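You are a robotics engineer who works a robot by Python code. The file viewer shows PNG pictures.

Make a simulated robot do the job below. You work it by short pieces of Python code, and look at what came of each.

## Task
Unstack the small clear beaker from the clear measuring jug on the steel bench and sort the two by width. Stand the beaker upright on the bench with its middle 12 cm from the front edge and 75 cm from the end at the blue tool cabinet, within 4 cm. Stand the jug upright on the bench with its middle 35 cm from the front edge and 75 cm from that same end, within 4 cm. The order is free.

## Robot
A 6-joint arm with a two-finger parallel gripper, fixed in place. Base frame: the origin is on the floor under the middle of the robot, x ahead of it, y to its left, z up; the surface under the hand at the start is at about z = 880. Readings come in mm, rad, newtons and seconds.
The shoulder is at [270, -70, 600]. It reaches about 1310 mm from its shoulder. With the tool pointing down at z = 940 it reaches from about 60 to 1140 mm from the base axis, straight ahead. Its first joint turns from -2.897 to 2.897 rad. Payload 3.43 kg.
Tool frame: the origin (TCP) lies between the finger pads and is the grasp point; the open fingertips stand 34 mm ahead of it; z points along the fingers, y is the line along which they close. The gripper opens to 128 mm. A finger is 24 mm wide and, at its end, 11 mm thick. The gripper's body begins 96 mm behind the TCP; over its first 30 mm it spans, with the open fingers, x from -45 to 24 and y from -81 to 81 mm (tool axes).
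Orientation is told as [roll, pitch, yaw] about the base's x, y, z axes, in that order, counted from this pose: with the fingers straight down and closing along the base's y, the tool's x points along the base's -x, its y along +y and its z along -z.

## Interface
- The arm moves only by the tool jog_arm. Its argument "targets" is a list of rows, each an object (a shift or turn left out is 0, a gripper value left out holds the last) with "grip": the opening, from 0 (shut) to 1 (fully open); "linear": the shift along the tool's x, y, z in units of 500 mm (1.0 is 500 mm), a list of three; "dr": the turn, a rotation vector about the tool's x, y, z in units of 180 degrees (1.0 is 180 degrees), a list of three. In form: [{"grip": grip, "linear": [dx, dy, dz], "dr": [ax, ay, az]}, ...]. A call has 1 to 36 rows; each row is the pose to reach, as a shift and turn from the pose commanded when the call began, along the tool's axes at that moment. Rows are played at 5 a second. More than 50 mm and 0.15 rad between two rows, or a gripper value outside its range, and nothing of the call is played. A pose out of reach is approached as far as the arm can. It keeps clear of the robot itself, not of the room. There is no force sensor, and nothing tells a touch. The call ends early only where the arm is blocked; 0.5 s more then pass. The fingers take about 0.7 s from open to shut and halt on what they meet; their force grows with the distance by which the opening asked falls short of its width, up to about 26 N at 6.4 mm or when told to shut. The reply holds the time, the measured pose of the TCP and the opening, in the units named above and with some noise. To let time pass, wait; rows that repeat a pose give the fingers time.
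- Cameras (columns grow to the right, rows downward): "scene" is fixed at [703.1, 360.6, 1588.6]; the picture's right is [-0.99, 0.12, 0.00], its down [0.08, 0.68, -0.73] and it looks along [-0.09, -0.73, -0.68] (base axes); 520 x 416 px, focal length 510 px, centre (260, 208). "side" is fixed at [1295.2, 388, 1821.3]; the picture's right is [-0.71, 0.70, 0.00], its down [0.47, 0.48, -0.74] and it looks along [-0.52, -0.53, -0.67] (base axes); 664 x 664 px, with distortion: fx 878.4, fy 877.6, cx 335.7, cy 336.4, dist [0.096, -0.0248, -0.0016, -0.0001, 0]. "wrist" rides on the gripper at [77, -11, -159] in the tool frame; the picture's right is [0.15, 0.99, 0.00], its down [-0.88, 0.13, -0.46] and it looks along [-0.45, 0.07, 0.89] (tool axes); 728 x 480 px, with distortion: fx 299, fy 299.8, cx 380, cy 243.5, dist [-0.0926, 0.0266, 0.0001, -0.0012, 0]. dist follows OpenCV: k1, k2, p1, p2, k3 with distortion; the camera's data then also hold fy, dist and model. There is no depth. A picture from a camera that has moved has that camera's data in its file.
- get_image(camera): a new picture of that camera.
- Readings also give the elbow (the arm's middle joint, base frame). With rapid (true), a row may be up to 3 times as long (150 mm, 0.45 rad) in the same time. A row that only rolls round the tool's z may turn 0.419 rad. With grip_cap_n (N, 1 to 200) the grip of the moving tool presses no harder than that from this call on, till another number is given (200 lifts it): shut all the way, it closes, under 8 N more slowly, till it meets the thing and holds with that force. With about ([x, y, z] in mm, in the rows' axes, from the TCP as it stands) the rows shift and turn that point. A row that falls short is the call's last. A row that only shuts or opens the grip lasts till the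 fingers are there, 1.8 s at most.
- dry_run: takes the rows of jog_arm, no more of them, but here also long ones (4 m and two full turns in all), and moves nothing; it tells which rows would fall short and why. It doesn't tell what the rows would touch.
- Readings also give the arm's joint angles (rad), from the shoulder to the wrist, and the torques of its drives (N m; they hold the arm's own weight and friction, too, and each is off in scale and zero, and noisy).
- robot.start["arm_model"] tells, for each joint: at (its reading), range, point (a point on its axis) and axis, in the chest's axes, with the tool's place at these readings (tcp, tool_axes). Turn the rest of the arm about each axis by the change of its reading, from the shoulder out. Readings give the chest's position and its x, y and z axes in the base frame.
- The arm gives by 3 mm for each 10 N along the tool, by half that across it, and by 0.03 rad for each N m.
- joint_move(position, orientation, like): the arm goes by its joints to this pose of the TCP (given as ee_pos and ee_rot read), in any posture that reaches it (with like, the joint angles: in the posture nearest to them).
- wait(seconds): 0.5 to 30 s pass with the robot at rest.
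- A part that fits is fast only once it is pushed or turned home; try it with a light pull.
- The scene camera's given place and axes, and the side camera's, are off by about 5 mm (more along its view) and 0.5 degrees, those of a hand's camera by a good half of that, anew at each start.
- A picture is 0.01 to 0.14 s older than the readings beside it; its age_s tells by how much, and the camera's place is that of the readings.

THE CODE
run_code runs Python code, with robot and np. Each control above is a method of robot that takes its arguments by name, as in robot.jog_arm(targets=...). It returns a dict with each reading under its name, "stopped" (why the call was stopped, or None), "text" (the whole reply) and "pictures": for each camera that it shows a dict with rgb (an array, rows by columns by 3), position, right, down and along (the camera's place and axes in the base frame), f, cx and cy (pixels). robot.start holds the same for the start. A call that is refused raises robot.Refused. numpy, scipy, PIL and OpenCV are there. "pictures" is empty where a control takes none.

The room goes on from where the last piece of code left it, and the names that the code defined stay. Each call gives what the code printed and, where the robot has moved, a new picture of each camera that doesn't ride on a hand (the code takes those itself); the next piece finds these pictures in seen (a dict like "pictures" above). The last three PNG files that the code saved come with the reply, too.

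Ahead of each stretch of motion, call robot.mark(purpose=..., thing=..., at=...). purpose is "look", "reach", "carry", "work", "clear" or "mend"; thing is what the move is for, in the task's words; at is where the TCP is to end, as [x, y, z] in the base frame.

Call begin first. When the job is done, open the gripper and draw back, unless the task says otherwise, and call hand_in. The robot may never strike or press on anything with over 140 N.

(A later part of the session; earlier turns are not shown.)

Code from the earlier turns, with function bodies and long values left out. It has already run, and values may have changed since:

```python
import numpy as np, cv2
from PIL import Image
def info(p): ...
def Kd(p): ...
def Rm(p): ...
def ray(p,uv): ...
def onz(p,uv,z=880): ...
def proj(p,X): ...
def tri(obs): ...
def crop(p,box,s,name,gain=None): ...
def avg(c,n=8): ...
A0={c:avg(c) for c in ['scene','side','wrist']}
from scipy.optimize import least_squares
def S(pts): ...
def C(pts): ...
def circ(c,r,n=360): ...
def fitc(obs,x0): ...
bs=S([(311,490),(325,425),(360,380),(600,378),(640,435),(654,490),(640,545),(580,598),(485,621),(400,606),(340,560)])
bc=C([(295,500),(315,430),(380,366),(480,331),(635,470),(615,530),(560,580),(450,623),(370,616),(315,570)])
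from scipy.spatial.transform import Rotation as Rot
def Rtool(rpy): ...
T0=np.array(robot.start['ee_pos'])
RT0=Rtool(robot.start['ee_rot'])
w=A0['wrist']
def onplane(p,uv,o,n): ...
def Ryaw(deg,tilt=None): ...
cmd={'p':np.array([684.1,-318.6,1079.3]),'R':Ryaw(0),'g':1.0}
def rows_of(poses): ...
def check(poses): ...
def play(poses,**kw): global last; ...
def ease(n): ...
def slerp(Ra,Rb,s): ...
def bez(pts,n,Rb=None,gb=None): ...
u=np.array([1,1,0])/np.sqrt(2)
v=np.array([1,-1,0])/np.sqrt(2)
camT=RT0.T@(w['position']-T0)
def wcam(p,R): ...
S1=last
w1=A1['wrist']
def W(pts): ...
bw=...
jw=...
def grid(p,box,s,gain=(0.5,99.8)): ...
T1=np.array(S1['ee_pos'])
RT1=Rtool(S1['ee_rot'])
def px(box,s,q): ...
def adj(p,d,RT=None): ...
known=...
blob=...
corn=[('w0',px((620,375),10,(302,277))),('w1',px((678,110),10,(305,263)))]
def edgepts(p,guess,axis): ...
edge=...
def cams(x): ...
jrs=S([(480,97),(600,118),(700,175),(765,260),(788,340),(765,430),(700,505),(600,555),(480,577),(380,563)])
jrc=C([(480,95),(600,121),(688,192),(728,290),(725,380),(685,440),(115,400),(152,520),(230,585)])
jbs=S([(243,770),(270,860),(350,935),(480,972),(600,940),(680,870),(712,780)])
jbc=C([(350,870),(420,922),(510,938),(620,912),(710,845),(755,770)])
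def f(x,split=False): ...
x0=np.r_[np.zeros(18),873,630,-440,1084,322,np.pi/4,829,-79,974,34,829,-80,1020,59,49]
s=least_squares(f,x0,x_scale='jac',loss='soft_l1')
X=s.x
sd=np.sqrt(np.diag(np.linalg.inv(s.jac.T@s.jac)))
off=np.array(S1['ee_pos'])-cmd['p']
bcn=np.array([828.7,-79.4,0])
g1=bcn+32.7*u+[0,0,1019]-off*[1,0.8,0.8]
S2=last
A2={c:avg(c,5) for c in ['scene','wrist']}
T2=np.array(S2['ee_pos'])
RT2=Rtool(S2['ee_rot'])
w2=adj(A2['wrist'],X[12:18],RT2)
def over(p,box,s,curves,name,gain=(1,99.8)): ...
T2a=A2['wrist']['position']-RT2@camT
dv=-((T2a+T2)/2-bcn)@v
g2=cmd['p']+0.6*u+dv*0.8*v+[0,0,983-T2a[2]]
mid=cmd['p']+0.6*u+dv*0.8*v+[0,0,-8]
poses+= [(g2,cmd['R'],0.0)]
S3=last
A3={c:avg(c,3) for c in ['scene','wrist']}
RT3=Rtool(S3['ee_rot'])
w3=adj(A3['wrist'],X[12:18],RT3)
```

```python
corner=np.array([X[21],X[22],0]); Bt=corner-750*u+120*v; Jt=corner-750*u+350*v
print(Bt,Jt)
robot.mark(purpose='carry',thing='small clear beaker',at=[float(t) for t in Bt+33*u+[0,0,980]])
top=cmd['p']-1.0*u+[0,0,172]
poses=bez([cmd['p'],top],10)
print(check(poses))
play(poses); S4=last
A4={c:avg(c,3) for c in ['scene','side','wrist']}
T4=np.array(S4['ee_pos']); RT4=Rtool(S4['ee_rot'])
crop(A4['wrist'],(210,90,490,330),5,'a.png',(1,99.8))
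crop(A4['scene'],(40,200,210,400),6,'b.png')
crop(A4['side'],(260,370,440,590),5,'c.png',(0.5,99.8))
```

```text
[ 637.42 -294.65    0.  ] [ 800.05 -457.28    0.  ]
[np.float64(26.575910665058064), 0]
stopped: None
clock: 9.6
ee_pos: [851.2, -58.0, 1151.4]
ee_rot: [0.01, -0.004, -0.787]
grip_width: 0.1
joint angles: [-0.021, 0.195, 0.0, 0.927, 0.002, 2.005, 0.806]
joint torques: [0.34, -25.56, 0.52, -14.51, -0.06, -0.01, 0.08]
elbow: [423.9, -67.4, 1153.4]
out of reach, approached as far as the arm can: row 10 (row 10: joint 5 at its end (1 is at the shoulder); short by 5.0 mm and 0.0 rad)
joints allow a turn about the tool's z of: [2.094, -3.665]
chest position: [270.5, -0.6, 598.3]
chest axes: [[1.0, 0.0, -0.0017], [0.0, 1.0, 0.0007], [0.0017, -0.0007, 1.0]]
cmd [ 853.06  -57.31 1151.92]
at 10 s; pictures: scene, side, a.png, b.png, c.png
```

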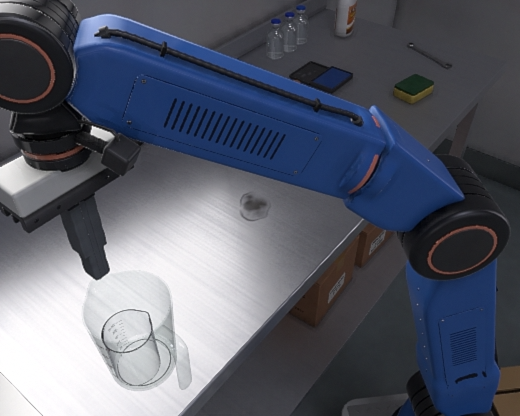

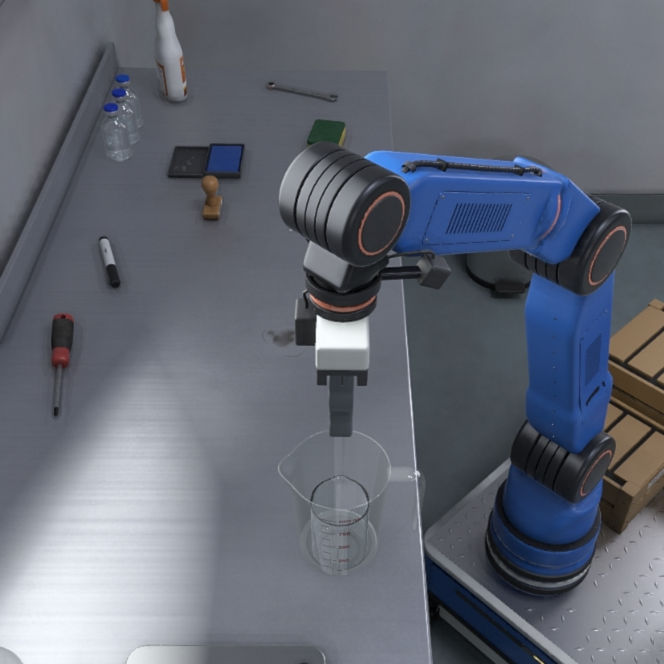

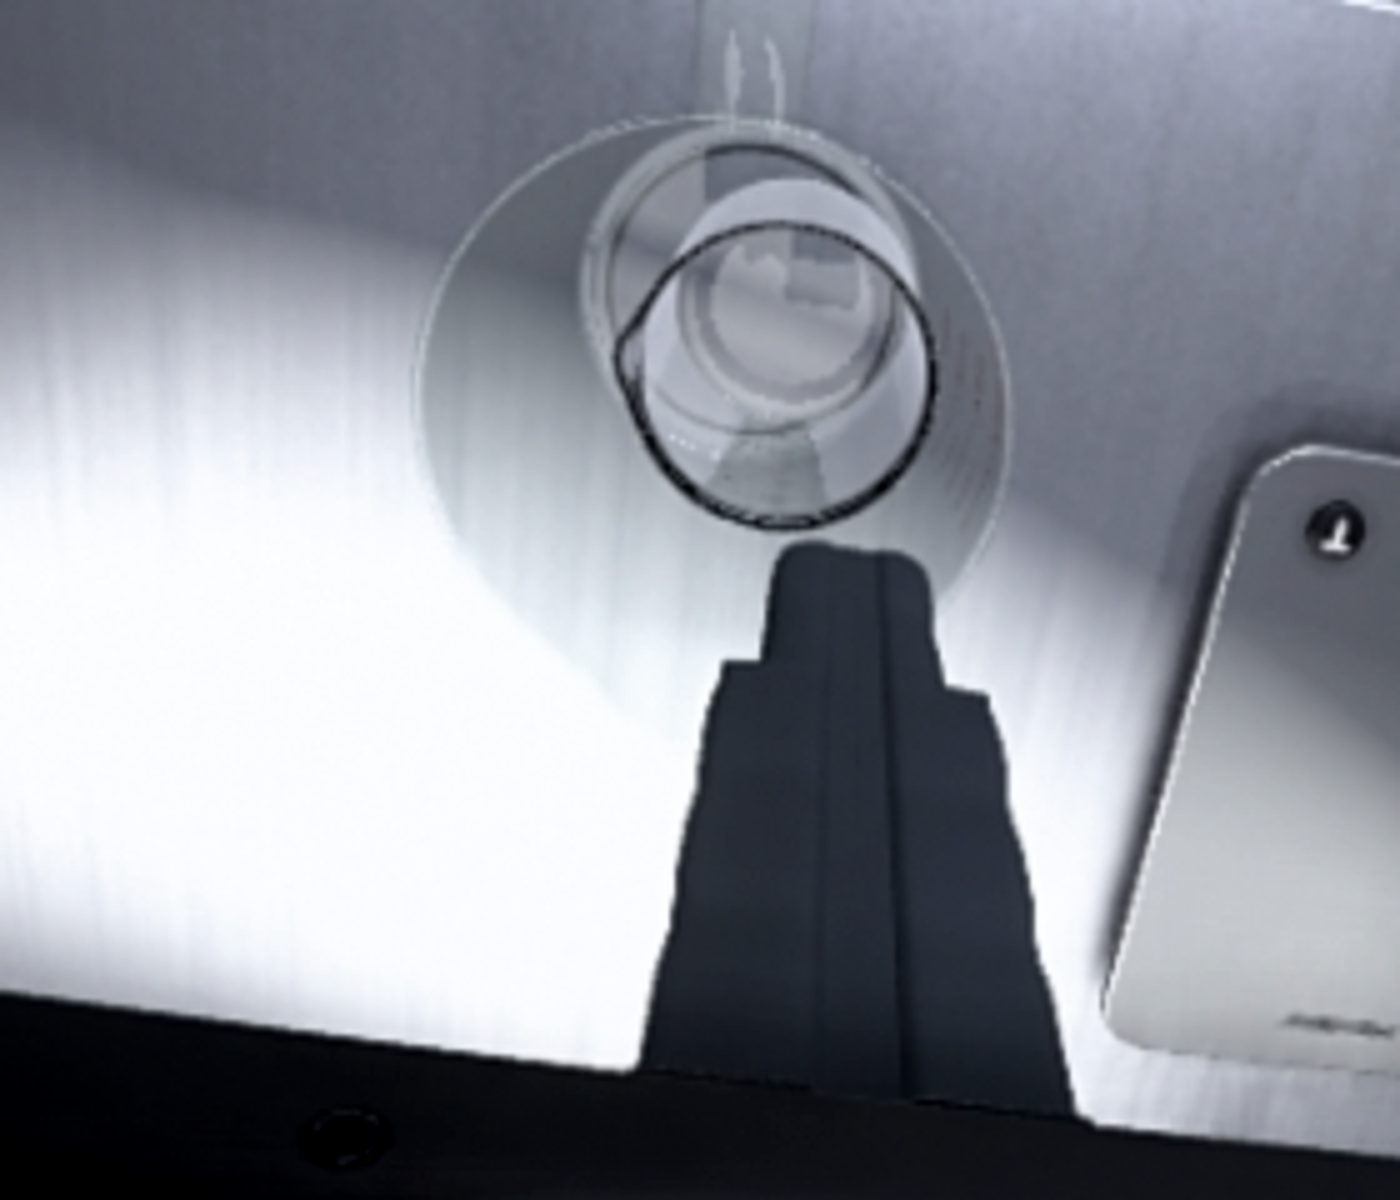

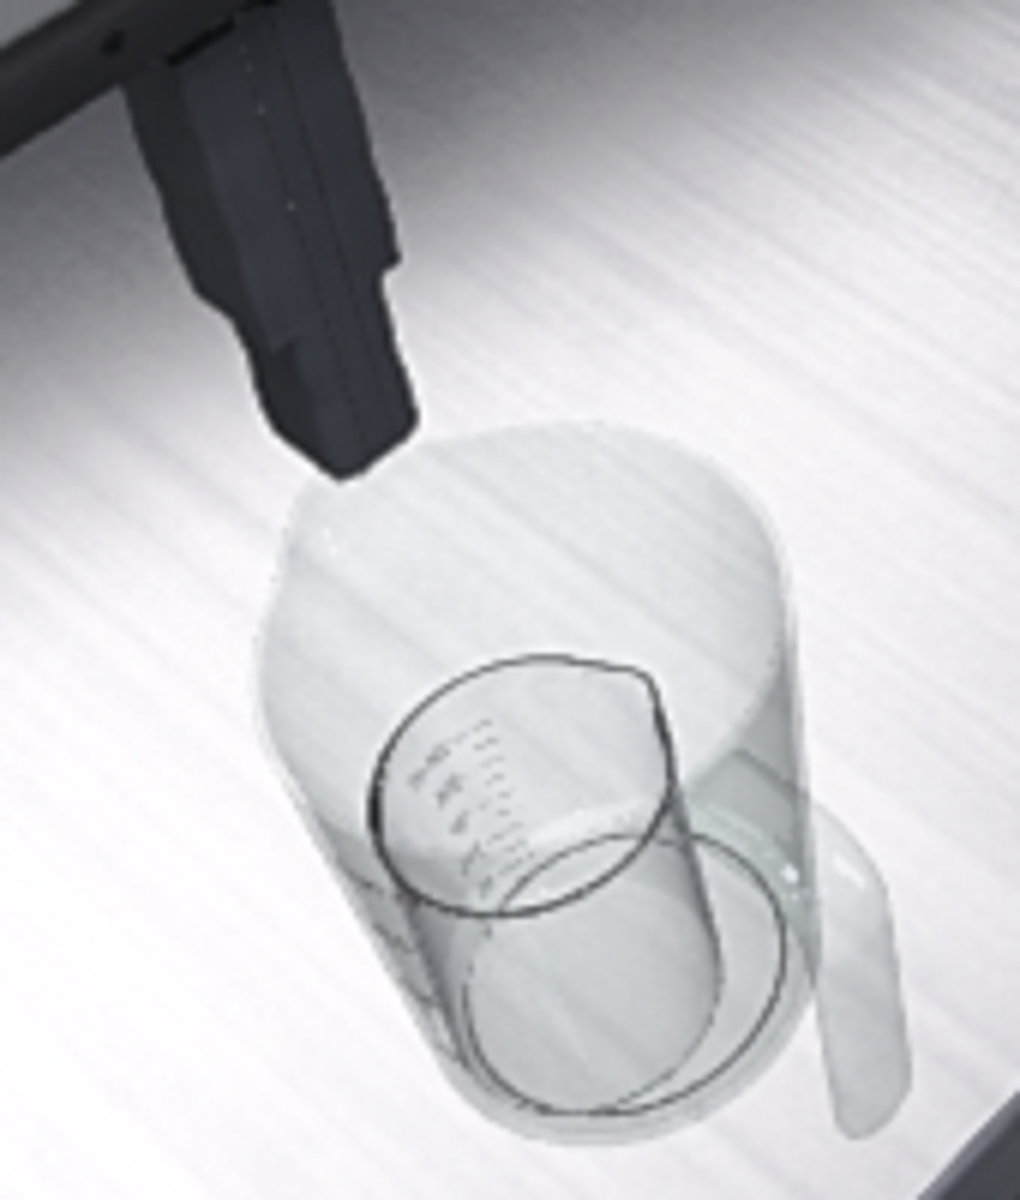

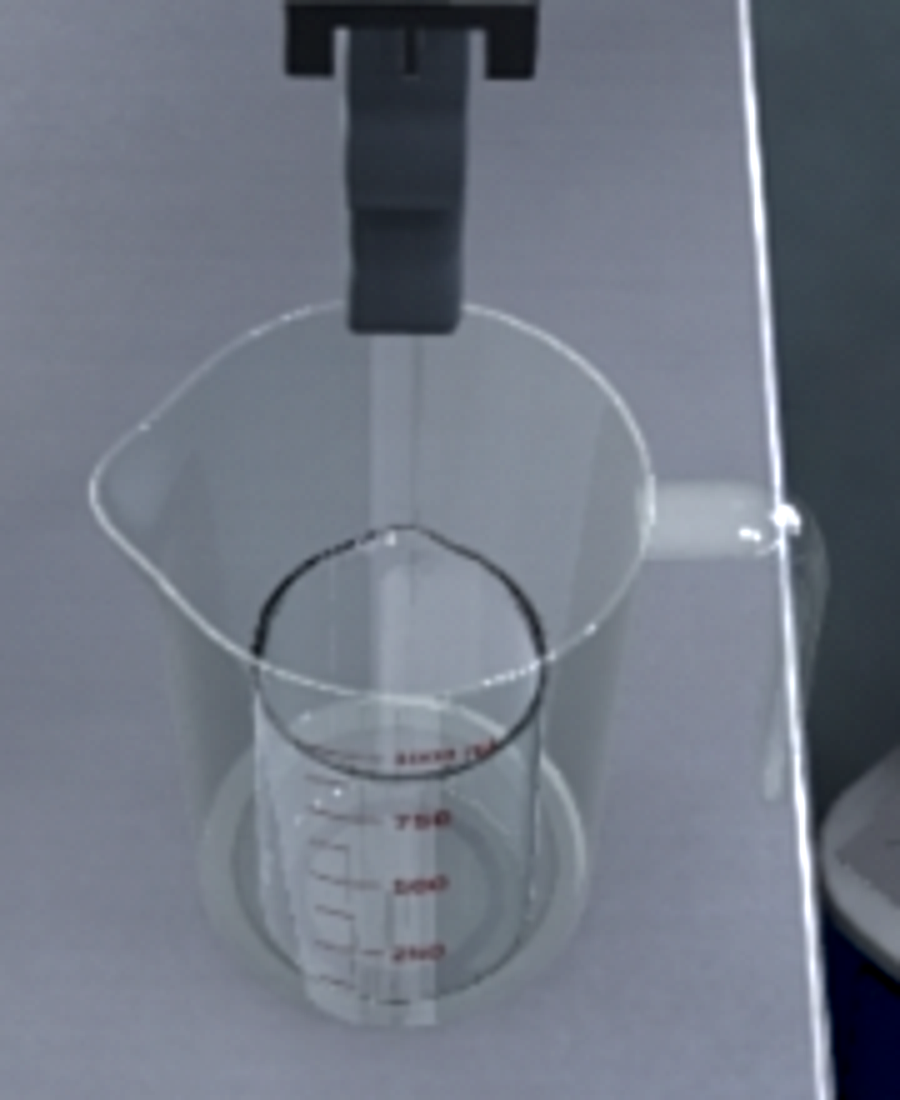

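```python
w4=adj(A4['wrist'],X[12:18],RT4); sc4=adj(A4['scene'],X[0:6]); sd4=adj(A4['side'],X[6:12])
def PX(box,s,pts): return np.array(pts)/s+np.array(box[:2])-0.5
b_w=PX((210,90),5,[(660,280),(720,236),(785,223),(860,245),(910,295),(933,375),(915,450),(865,500),(785,527),(710,505),(660,455)])
b_c=PX((40,200),6,[(372,820),(395,745),(460,682),(545,657),(670,790),(645,850),(580,897),(495,915),(420,897)])
b_s=PX((260,370),5,[(257,660),(275,598),(320,555),(490,565),(530,610),(544,670),(525,725),(470,766),(400,778),(330,764),(280,725)])
print('beaker',fitc([(w4,b_w),(sc4,b_c),(sd4,b_s)],[840,-70,976,34]))
j_w=PX((210,90),5,[(417,380),(440,285),(500,200),(590,140),(700,117),(790,127),(870,165),(950,245),(995,330),(1010,420),(1000,510)])
j_s=PX((260,370),5,[(480,308),(560,350),(625,420),(650,490),(635,570),(590,630),(500,680),(400,695),(310,683)])
print('jug',fitc([(w4,j_w),(sd4,j_s)],[830,-80,1023,58]))
sp=tri([(w4,PX((210,90),5,(617,355))),(sc4,PX((40,200),6,(648,678))),(sd4,PX((260,370),5,(402,526)))]); print('spout',sp)
print('jug spout',tri([(sc4,PX((40,200),6,(312,483))),(sd4,PX((260,370),5,(93,487)))]))
print(robot.start['arm_model']['range'])
```

```text
beaker (array([841.57, -66.28, 978.12,  34.33]), array([-1. , -1.1, -0.5,  0.2,  0.5,  0.7,  0.9,  0.1,  0.3, -1. , -2.1,
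       -1. , -1.3,  0.3,  1.4,  0.8,  1.9,  0.7, -0.4, -0.6,  0.1,  0.7,
        1.9,  0.1, -1. , -0.9, -0. ,  0. , -0.2,  0.3,  0.2]))
jug (array([ 834.93,  -74.68, 1026.75,   58.03]), array([-0.2,  0. , -0. ,  0.1,  0.2,  0.6,  0.4, -0.4, -0.3, -0.2,  0.5,
        1. , -0.8, -1. , -0.1,  0.2,  0.4,  0. , -0.4, -0.1]))
spout (array([814.64, -92.35, 979.08]), [array([-1.4, -0.2]), array([-1.1,  0. ]), array([0.8, 0.6])])
jug spout (array([ 884.82, -123.71, 1025.88]), [array([ 0.1, -0.9]), array([0.4, 1. ])])
[[-2.86234, 2.86234], [-1.46608, 2.05949], [0.0, 0.0], [0.03491, 2.56563], [-2.86234, 2.86234], [-2.00713, 2.00713], [-3.00197, 3.00197]]
at 10 s; pictures: none, as the robot has not moved
```

```python
cmd['p']=T4.copy(); cmd['R']=RT4.copy()
bcn=np.array([841.5,-66.6,0]); ey=np.array([0,1.,0]); ex=np.array([1.,0,0])
g1=bcn-32*ey+[0,0,1022]
poses=bez([cmd['p'],g1+[0,0,100],g1+[0,0,60],g1],9,Ryaw(0),12/128)
poses=[(p,R,12/128) for p,R,g in poses]
print(check(poses),[np.round(p) for p,_,_ in poses])
print(robot.dry_run(targets=rows_of(poses))['text'])
robot.mark(purpose='mend',thing='small clear beaker',at=[841.5,-98.6,958])
play(poses); S5=last
A5={c:avg(c,4) for c in ['scene','wrist']}
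T5=np.array(S5['ee_pos']); RT5=Rtool(S5['ee_rot'])
w5=adj(A5['wrist'],X[12:18],RT5)
print(A5['wrist']['position']-RT5@camT)
over(w5,np.array([290,90,570,330]),5,[(circ([841.5,-66.6,976.5],34.3,90),(255,0,0)),(circ([834.3,-75.5,1023.4],58.8,120),(0,200,0))],'a.png')
crop(A5['scene'],(70,255,210,400),7,'b.png')
```

```text
[np.float64(24.733330738274372), 0.1366697725760616] [array([ 850.,  -61., 1149.]), array([ 848.,  -70., 1141.]), array([ 845.,  -82., 1126.]), array([ 843.,  -92., 1105.]), array([ 842.,  -97., 1081.]), array([ 842.,  -98., 1058.]), array([ 842.,  -99., 1039.]), array([ 842.,  -99., 1026.]), array([ 842.,  -99., 1022.])]
every row is in reach
stopped: None
clock: 11.7
ee_pos: [840.9, -98.4, 1020.0]
ee_rot: [-0.001, 0.0, -0.004]
grip_width: 12.4
joint angles: [0.047, 0.084, 0.0, 1.358, -0.003, 1.7, -0.047]
joint torques: [0.82, -22.05, 0.49, -16.06, -0.03, -0.06, 0.13]
elbow: [363.7, -73.8, 1168.9]
joints allow a turn about the tool's z of: [2.967, -2.967]
chest position: [270.5, -0.7, 598.4]
chest axes: [[1.0, 0.0, -0.0016], [0.0, 1.0, 0.0008], [0.0016, -0.0008, 1.0]]
cmd [ 841.5  -98.6 1022. ]
[ 841.61  -98.75 1019.92]
at 12 s; pictures: scene, side, a.png, b.png
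```

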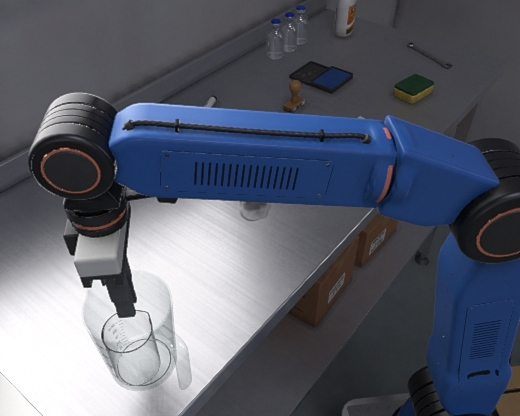

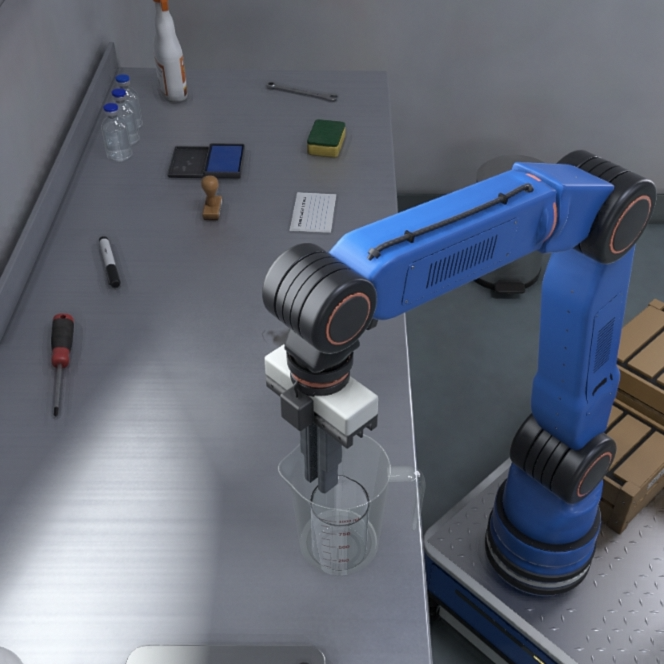

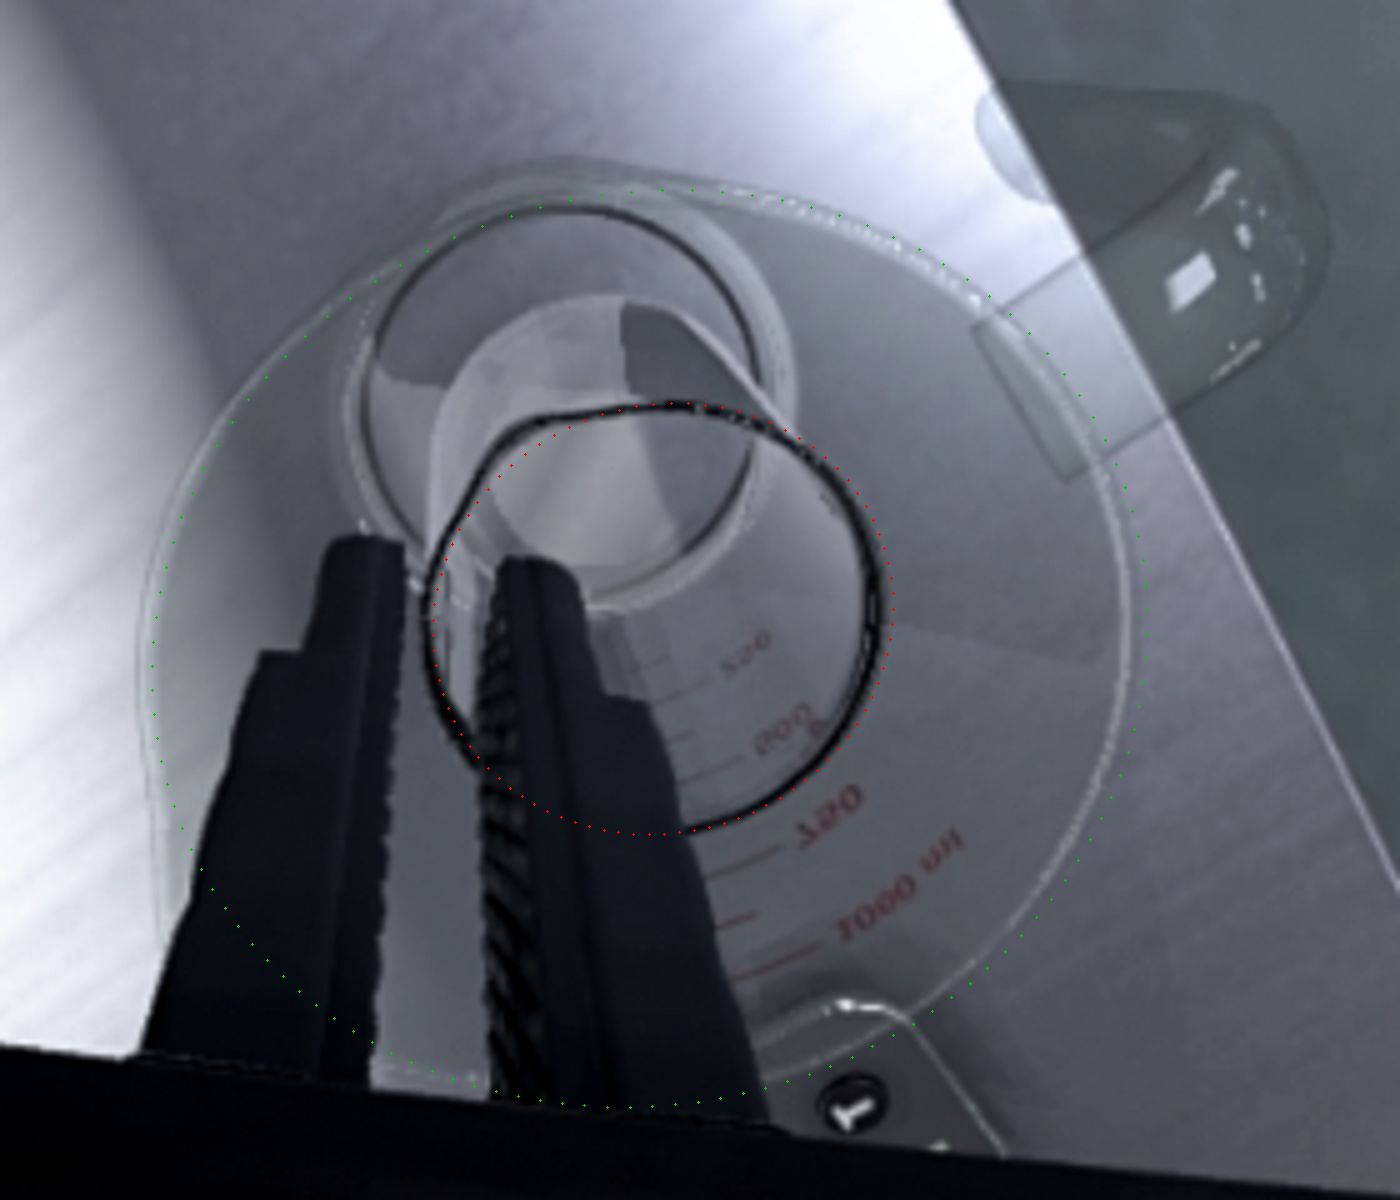

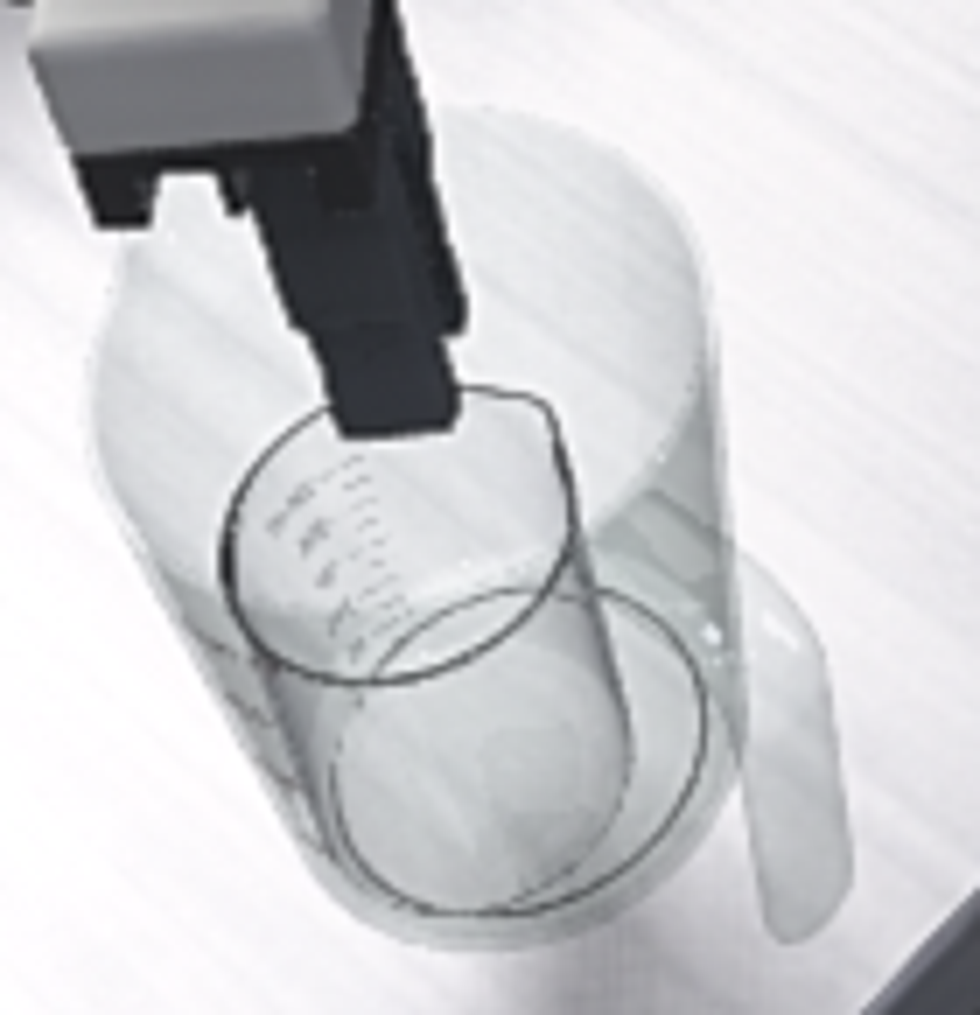

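```python
g2=cmd['p']+[0,-0.2,958-T5[2]]
poses=bez([cmd['p'],g2],6)+[(g2,cmd['R'],0.0)]
play(poses); S6=last
A6={c:avg(c,2) for c in ['scene','wrist']}
print('torques',S6['joint torques'])
if S6['stopped'] is None and 2<S6['grip_width']<9:
    play(bez([cmd['p'],cmd['p']+[0,0,15]],3)); S7=last
    ws=[robot.get_image(camera='wrist')['pictures']['wrist'] for _ in range(4)]
    sc7=robot.get_image(camera='scene')['pictures']['scene']
    box=(330,110,570,330)
    Image.fromarray(np.hstack([grid(p,box,3,(1,99)) for p in (A6['wrist'],ws[0],ws[-1])])).save('a.png')
    Image.fromarray(np.hstack([grid(p,(70,255,210,400),6,(1,99.9)) for p in (A6['scene'],sc7)])).save('b.png')
else:
    crop(A6['wrist'],(290,90,570,330),5,'a.png')
```

```text
stopped: None
clock: 14.8
ee_pos: [841.1, -98.5, 960.2]
ee_rot: [0.001, 0.0, 0.002]
grip_width: 5.0
joint angles: [0.049, 0.068, 0.0, 1.503, 0.002, 1.573, -0.052]
joint torques: [-0.38, -20.06, 0.91, -14.53, 0.06, -0.17, 0.09]
elbow: [352.0, -75.2, 1169.4]
joints allow a turn about the tool's z of: [2.967, -2.967]
chest position: [270.4, -0.7, 598.4]
chest axes: [[1.0, 0.0, -0.0015], [0.0, 1.0, 0.0008], [0.0015, -0.0008, 1.0]]
cmd [841.5 -98.8 960. ]
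torques [-0.38, -20.06, 0.91, -14.53, 0.06, -0.17, 0.09]
stopped: None
clock: 15.7
ee_pos: [841.8, -97.4, 973.9]
ee_rot: [-0.002, 0.003, 0.001]
grip_width: 5.0
joint angles: [0.047, 0.068, 0.0, 1.473, -0.003, 1.6, -0.049]
joint torques: [1.04, -21.55, 0.78, -16.09, 0.07, -0.11, 0.05]
elbow: [355.5, -73.5, 1168.0]
joints allow a turn about the tool's z of: [2.967, -2.967]
chest position: [270.5, -0.7, 598.4]
chest axes: [[1.0, 0.0, -0.0016], [0.0, 1.0, 0.0008], [0.0016, -0.0008, 1.0]]
cmd [841.5 -98.8 975. ]
at 16 s; pictures: scene, side, t.png, b.png
```

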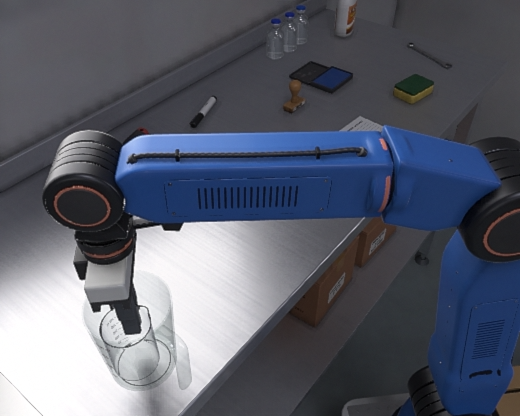

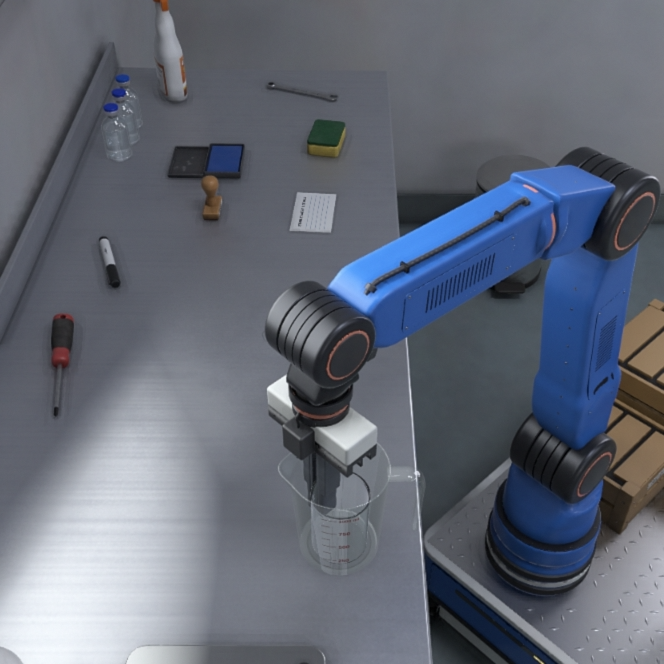

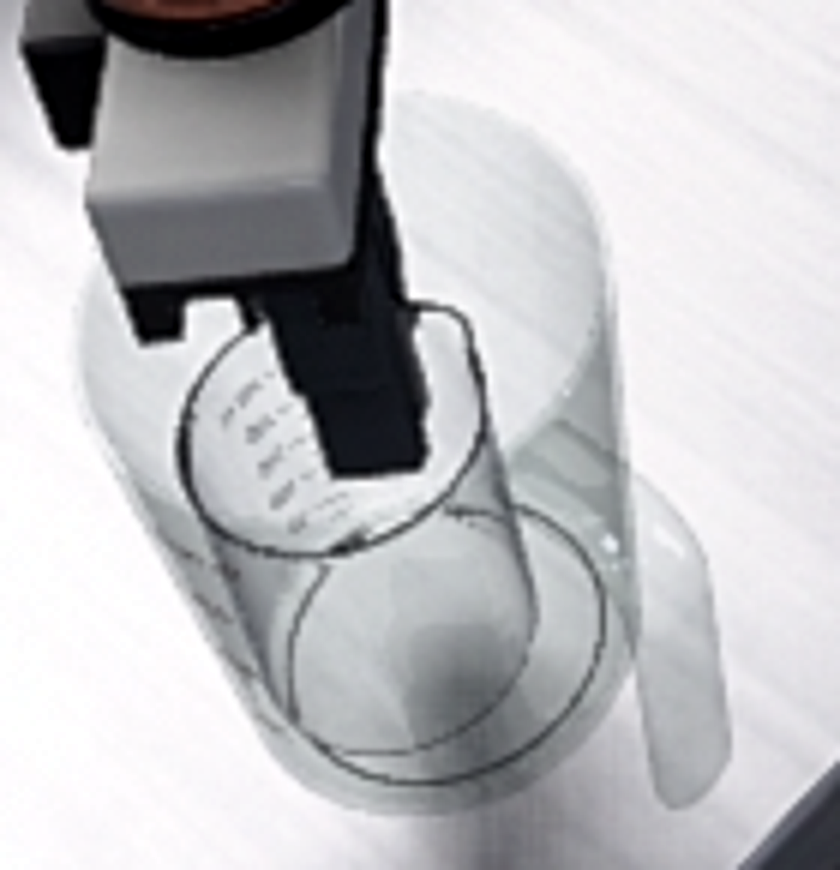

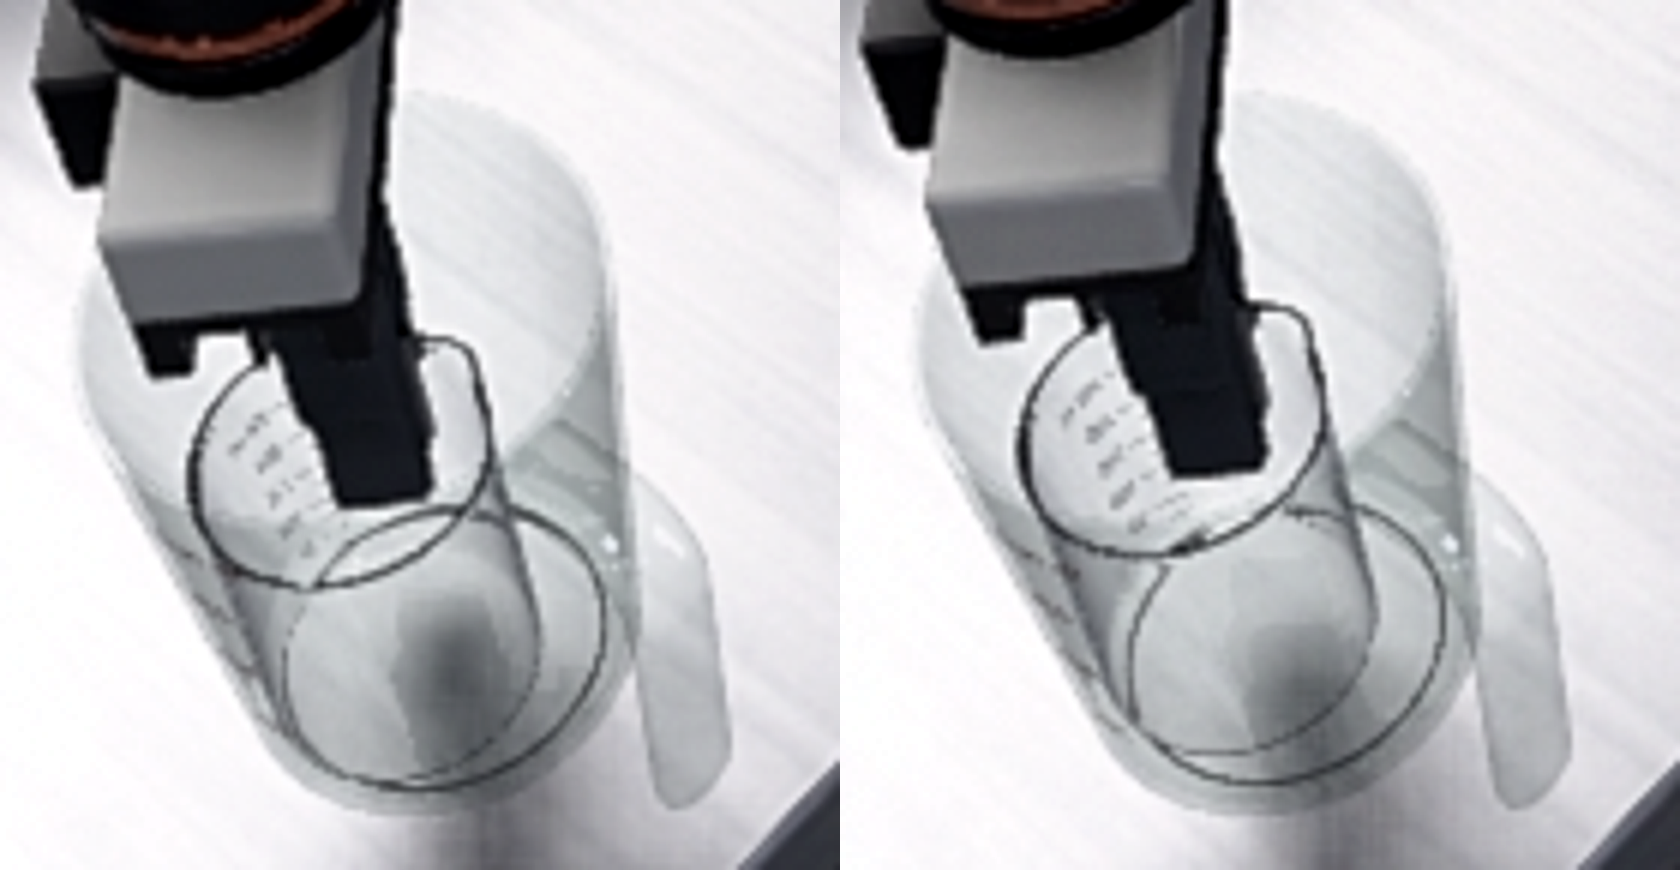

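```python
def grid(p,box,s,gain=(0.5,99.8)):
    im=Image.fromarray(p['rgb']).crop(box); im=im.resize((im.width*s,im.height*s),Image.BICUBIC)
    a=np.array(im).astype(float); lo,hi=np.percentile(a,gain[0]),np.percentile(a,gain[1])
    return np.clip((a-lo)/(hi-lo)*255,0,255).astype(np.uint8)
wn=robot.get_image(camera='wrist')['pictures']['wrist']
box=(340,140,540,320)
Image.fromarray(np.vstack([np.hstack([grid(p,box,4,(1,99)) for p in (A6['wrist'],ws[0])]),np.hstack([grid(p,box,4,(1,99)) for p in (ws[-1],wn)])])).save('a.png')
m=np.dstack([cv2.cvtColor(grid(p,box,6,(1,99)),cv2.COLOR_RGB2GRAY) for p in (A6['wrist'],wn,wn)])
Image.fromarray(m).save('b.png')
```

```text
at 16 s; pictures: a.png, b.png
```

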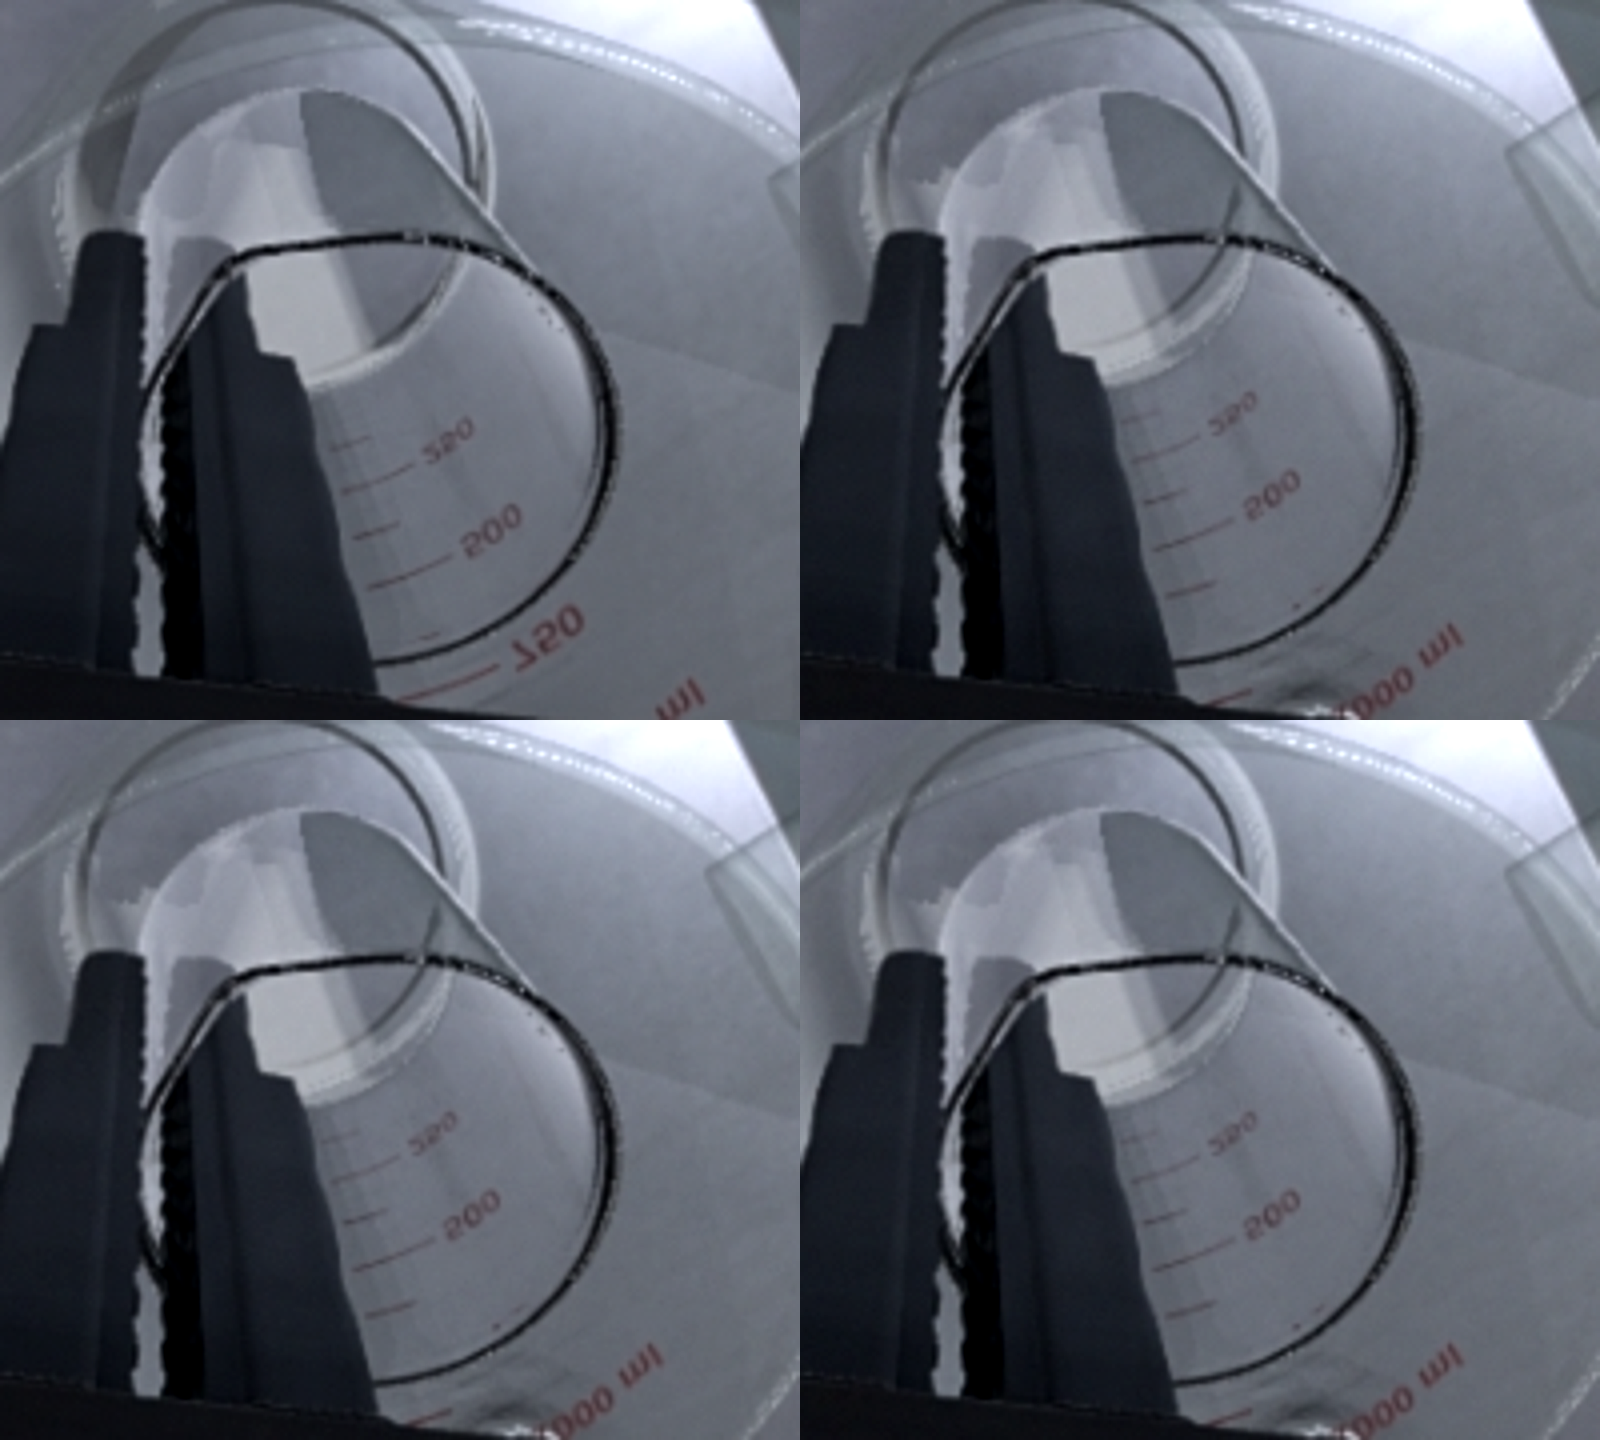

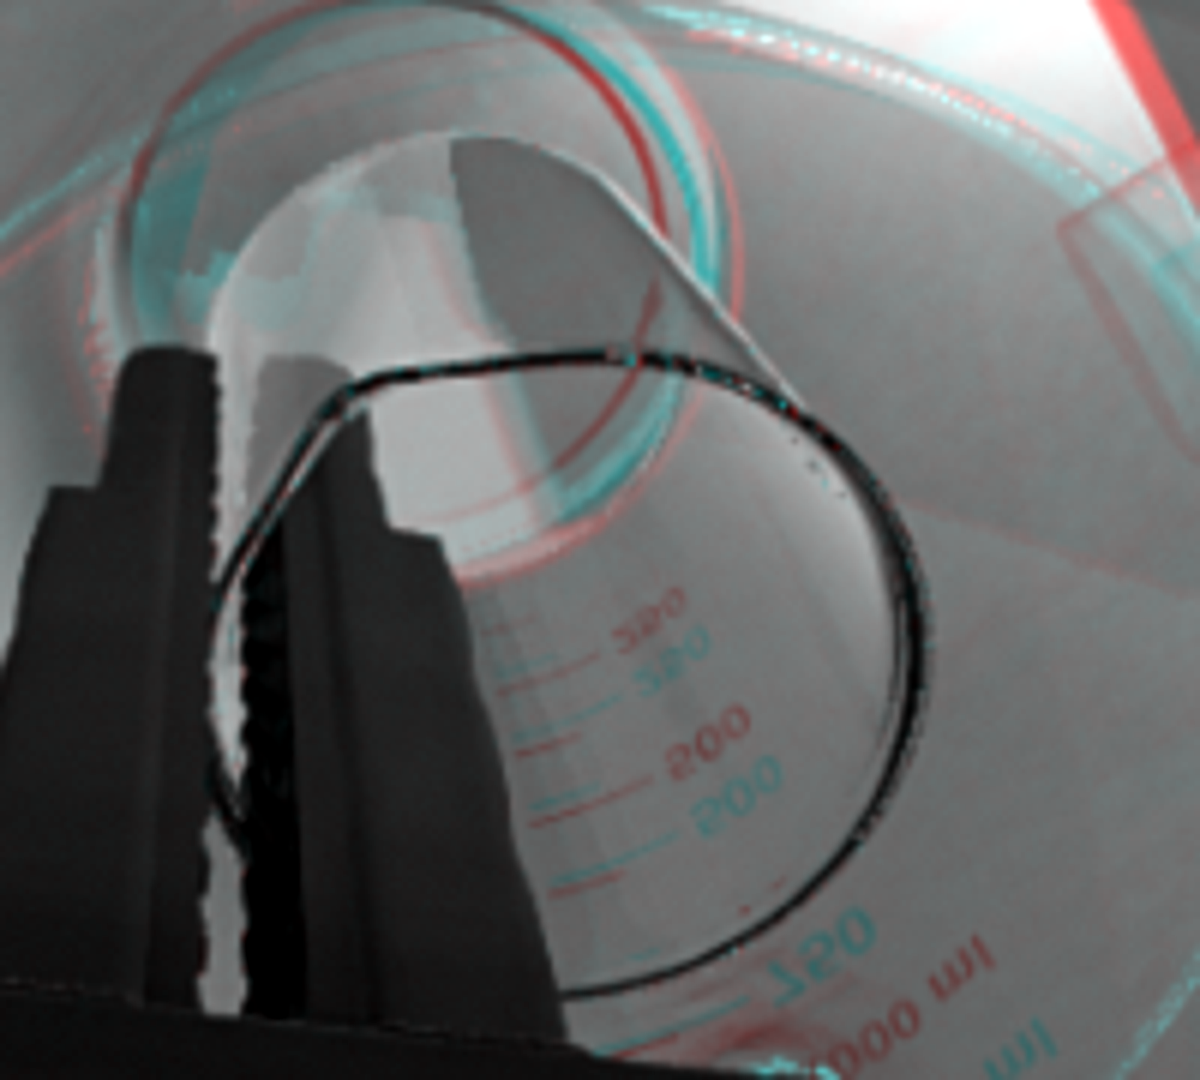

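```python
Bg=Bt-32*ey
robot.mark(purpose='carry',thing='small clear beaker',at=[float(Bg[0]),float(Bg[1]),957.])
top=cmd['p']+[-6,-7,150]
poses=bez([cmd['p'],top],10)
print(check(poses)); print(robot.dry_run(targets=rows_of(poses))['text'])
play(poses); S8=last
A8={c:avg(c,2) for c in ['scene','side','wrist']}
m=np.dstack([cv2.cvtColor(grid(p,box,5,(1,99)),cv2.COLOR_RGB2GRAY) for p in (A6['wrist'],A8['wrist'],A8['wrist'])])
Image.fromarray(m).save('a.png')
crop(A8['scene'],(40,200,210,400),5,'b.png')
```

```text
[np.float64(23.220010718241074), 0]
every row is in reach
stopped: None
clock: 18.1
ee_pos: [835.6, -104.7, 1125.2]
ee_rot: [-0.002, 0.003, 0.001]
grip_width: 5.0
joint angles: [0.059, 0.145, 0.0, 1.058, -0.003, 1.939, -0.063]
joint torques: [0.04, -23.74, 0.61, -14.47, -0.15, -0.22, 0.14]
elbow: [398.0, -74.6, 1161.5]
joints allow a turn about the tool's z of: [2.967, -2.793]
chest position: [270.5, -0.7, 598.3]
chest axes: [[1.0, 0.0, -0.0017], [0.0, 1.0, 0.0008], [0.0017, -0.0008, 1.0]]
cmd [ 835.5 -105.8 1125. ]
at 18 s; pictures: scene, side, a.png, b.png
```

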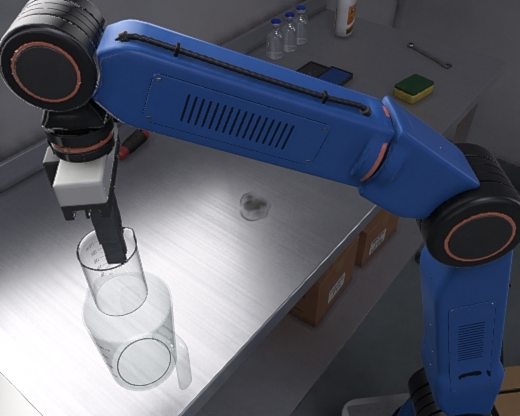

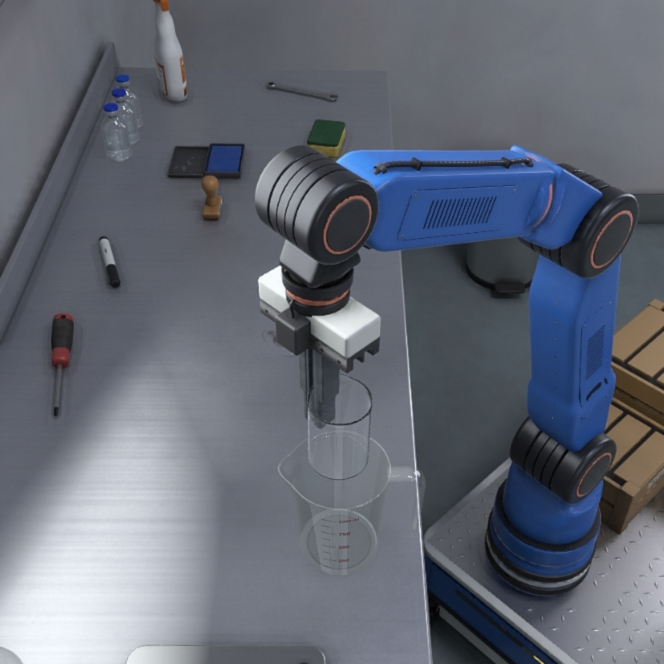

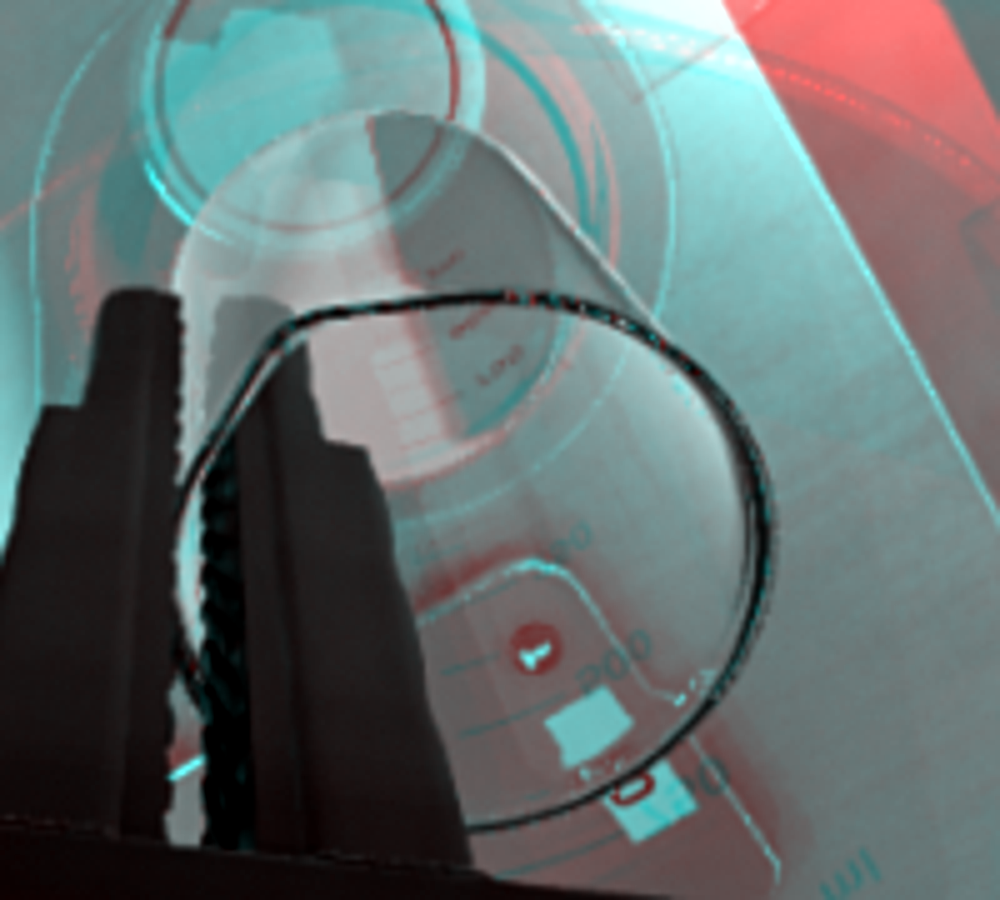

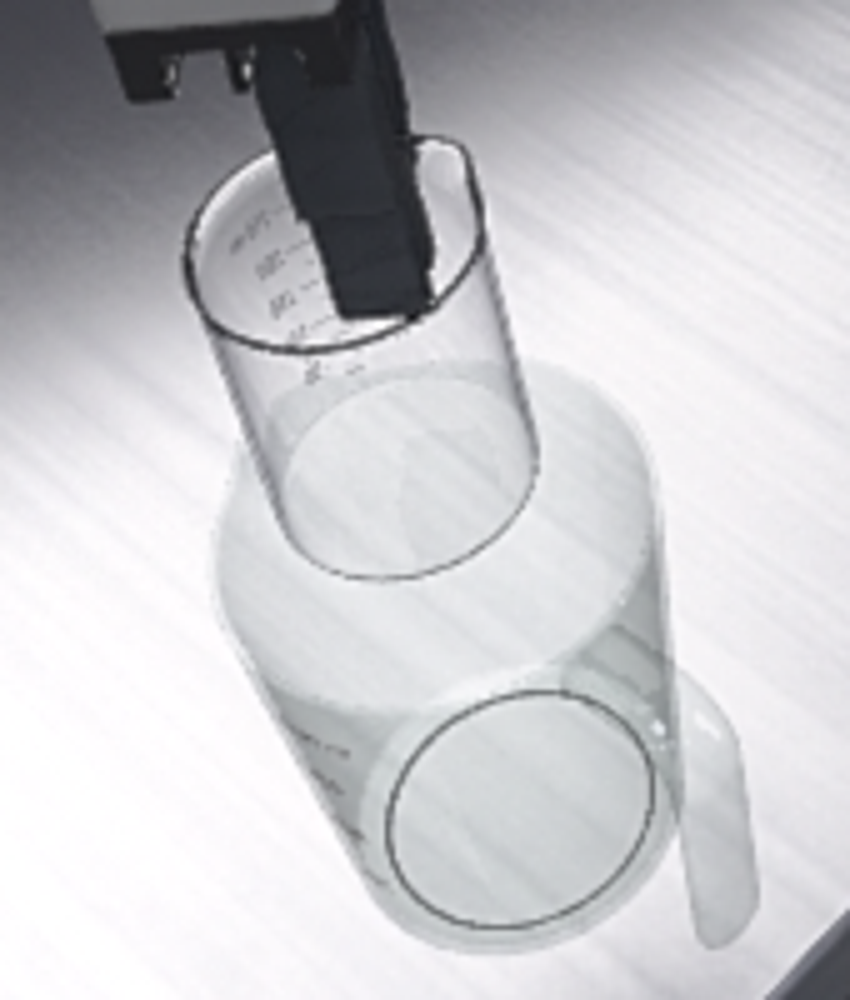

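```python
T8=np.array(S8['ee_pos']); RT8=Rtool(S8['ee_rot'])
sc8=adj(A8['scene'],X[0:6]); sd8=adj(A8['side'],X[6:12])
r_c=PX((40,200),5,[(187,265),(205,210),(250,166),(484,225),(465,275),(380,338),(310,351),(240,338),(200,305)])
b_c=PX((40,200),5,[(295,547),(330,570),(385,579),(450,565),(505,525),(538,465),(300,445),(350,400),(410,378)])
crop(A8['side'],(290,365,390,495),9,'a.png',(0.5,99.8))
for z in (1043,1046,1049,1052):
    Q=np.array([onz(sc8,q,z) for q in b_c]); s=least_squares(lambda x:np.hypot(Q[:,0]-x[0],Q[:,1]-x[1])-x[2],[830,-80,35]); print(z,s.x,s.fun.std().round(2))
for z in (1138,1141,1144):
    Q=np.array([onz(sc8,q,z) for q in r_c]); s=least_squares(lambda x:np.hypot(Q[:,0]-x[0],Q[:,1]-x[1])-x[2],[830,-80,35]); print(z,s.x,s.fun.std().round(2))
```

```text
1043 [837.23 -78.2   33.06] 0.47
1046 [836.49 -75.82  32.88] 0.47
1049 [835.75 -73.43  32.69] 0.47
1052 [835.01 -71.05  32.51] 0.46
1138 [836.51 -75.89  34.87] 0.35
1141 [835.62 -73.02  34.64] 0.35
1144 [834.72 -70.15  34.4 ] 0.34
at 18 s; pictures: a.png
```

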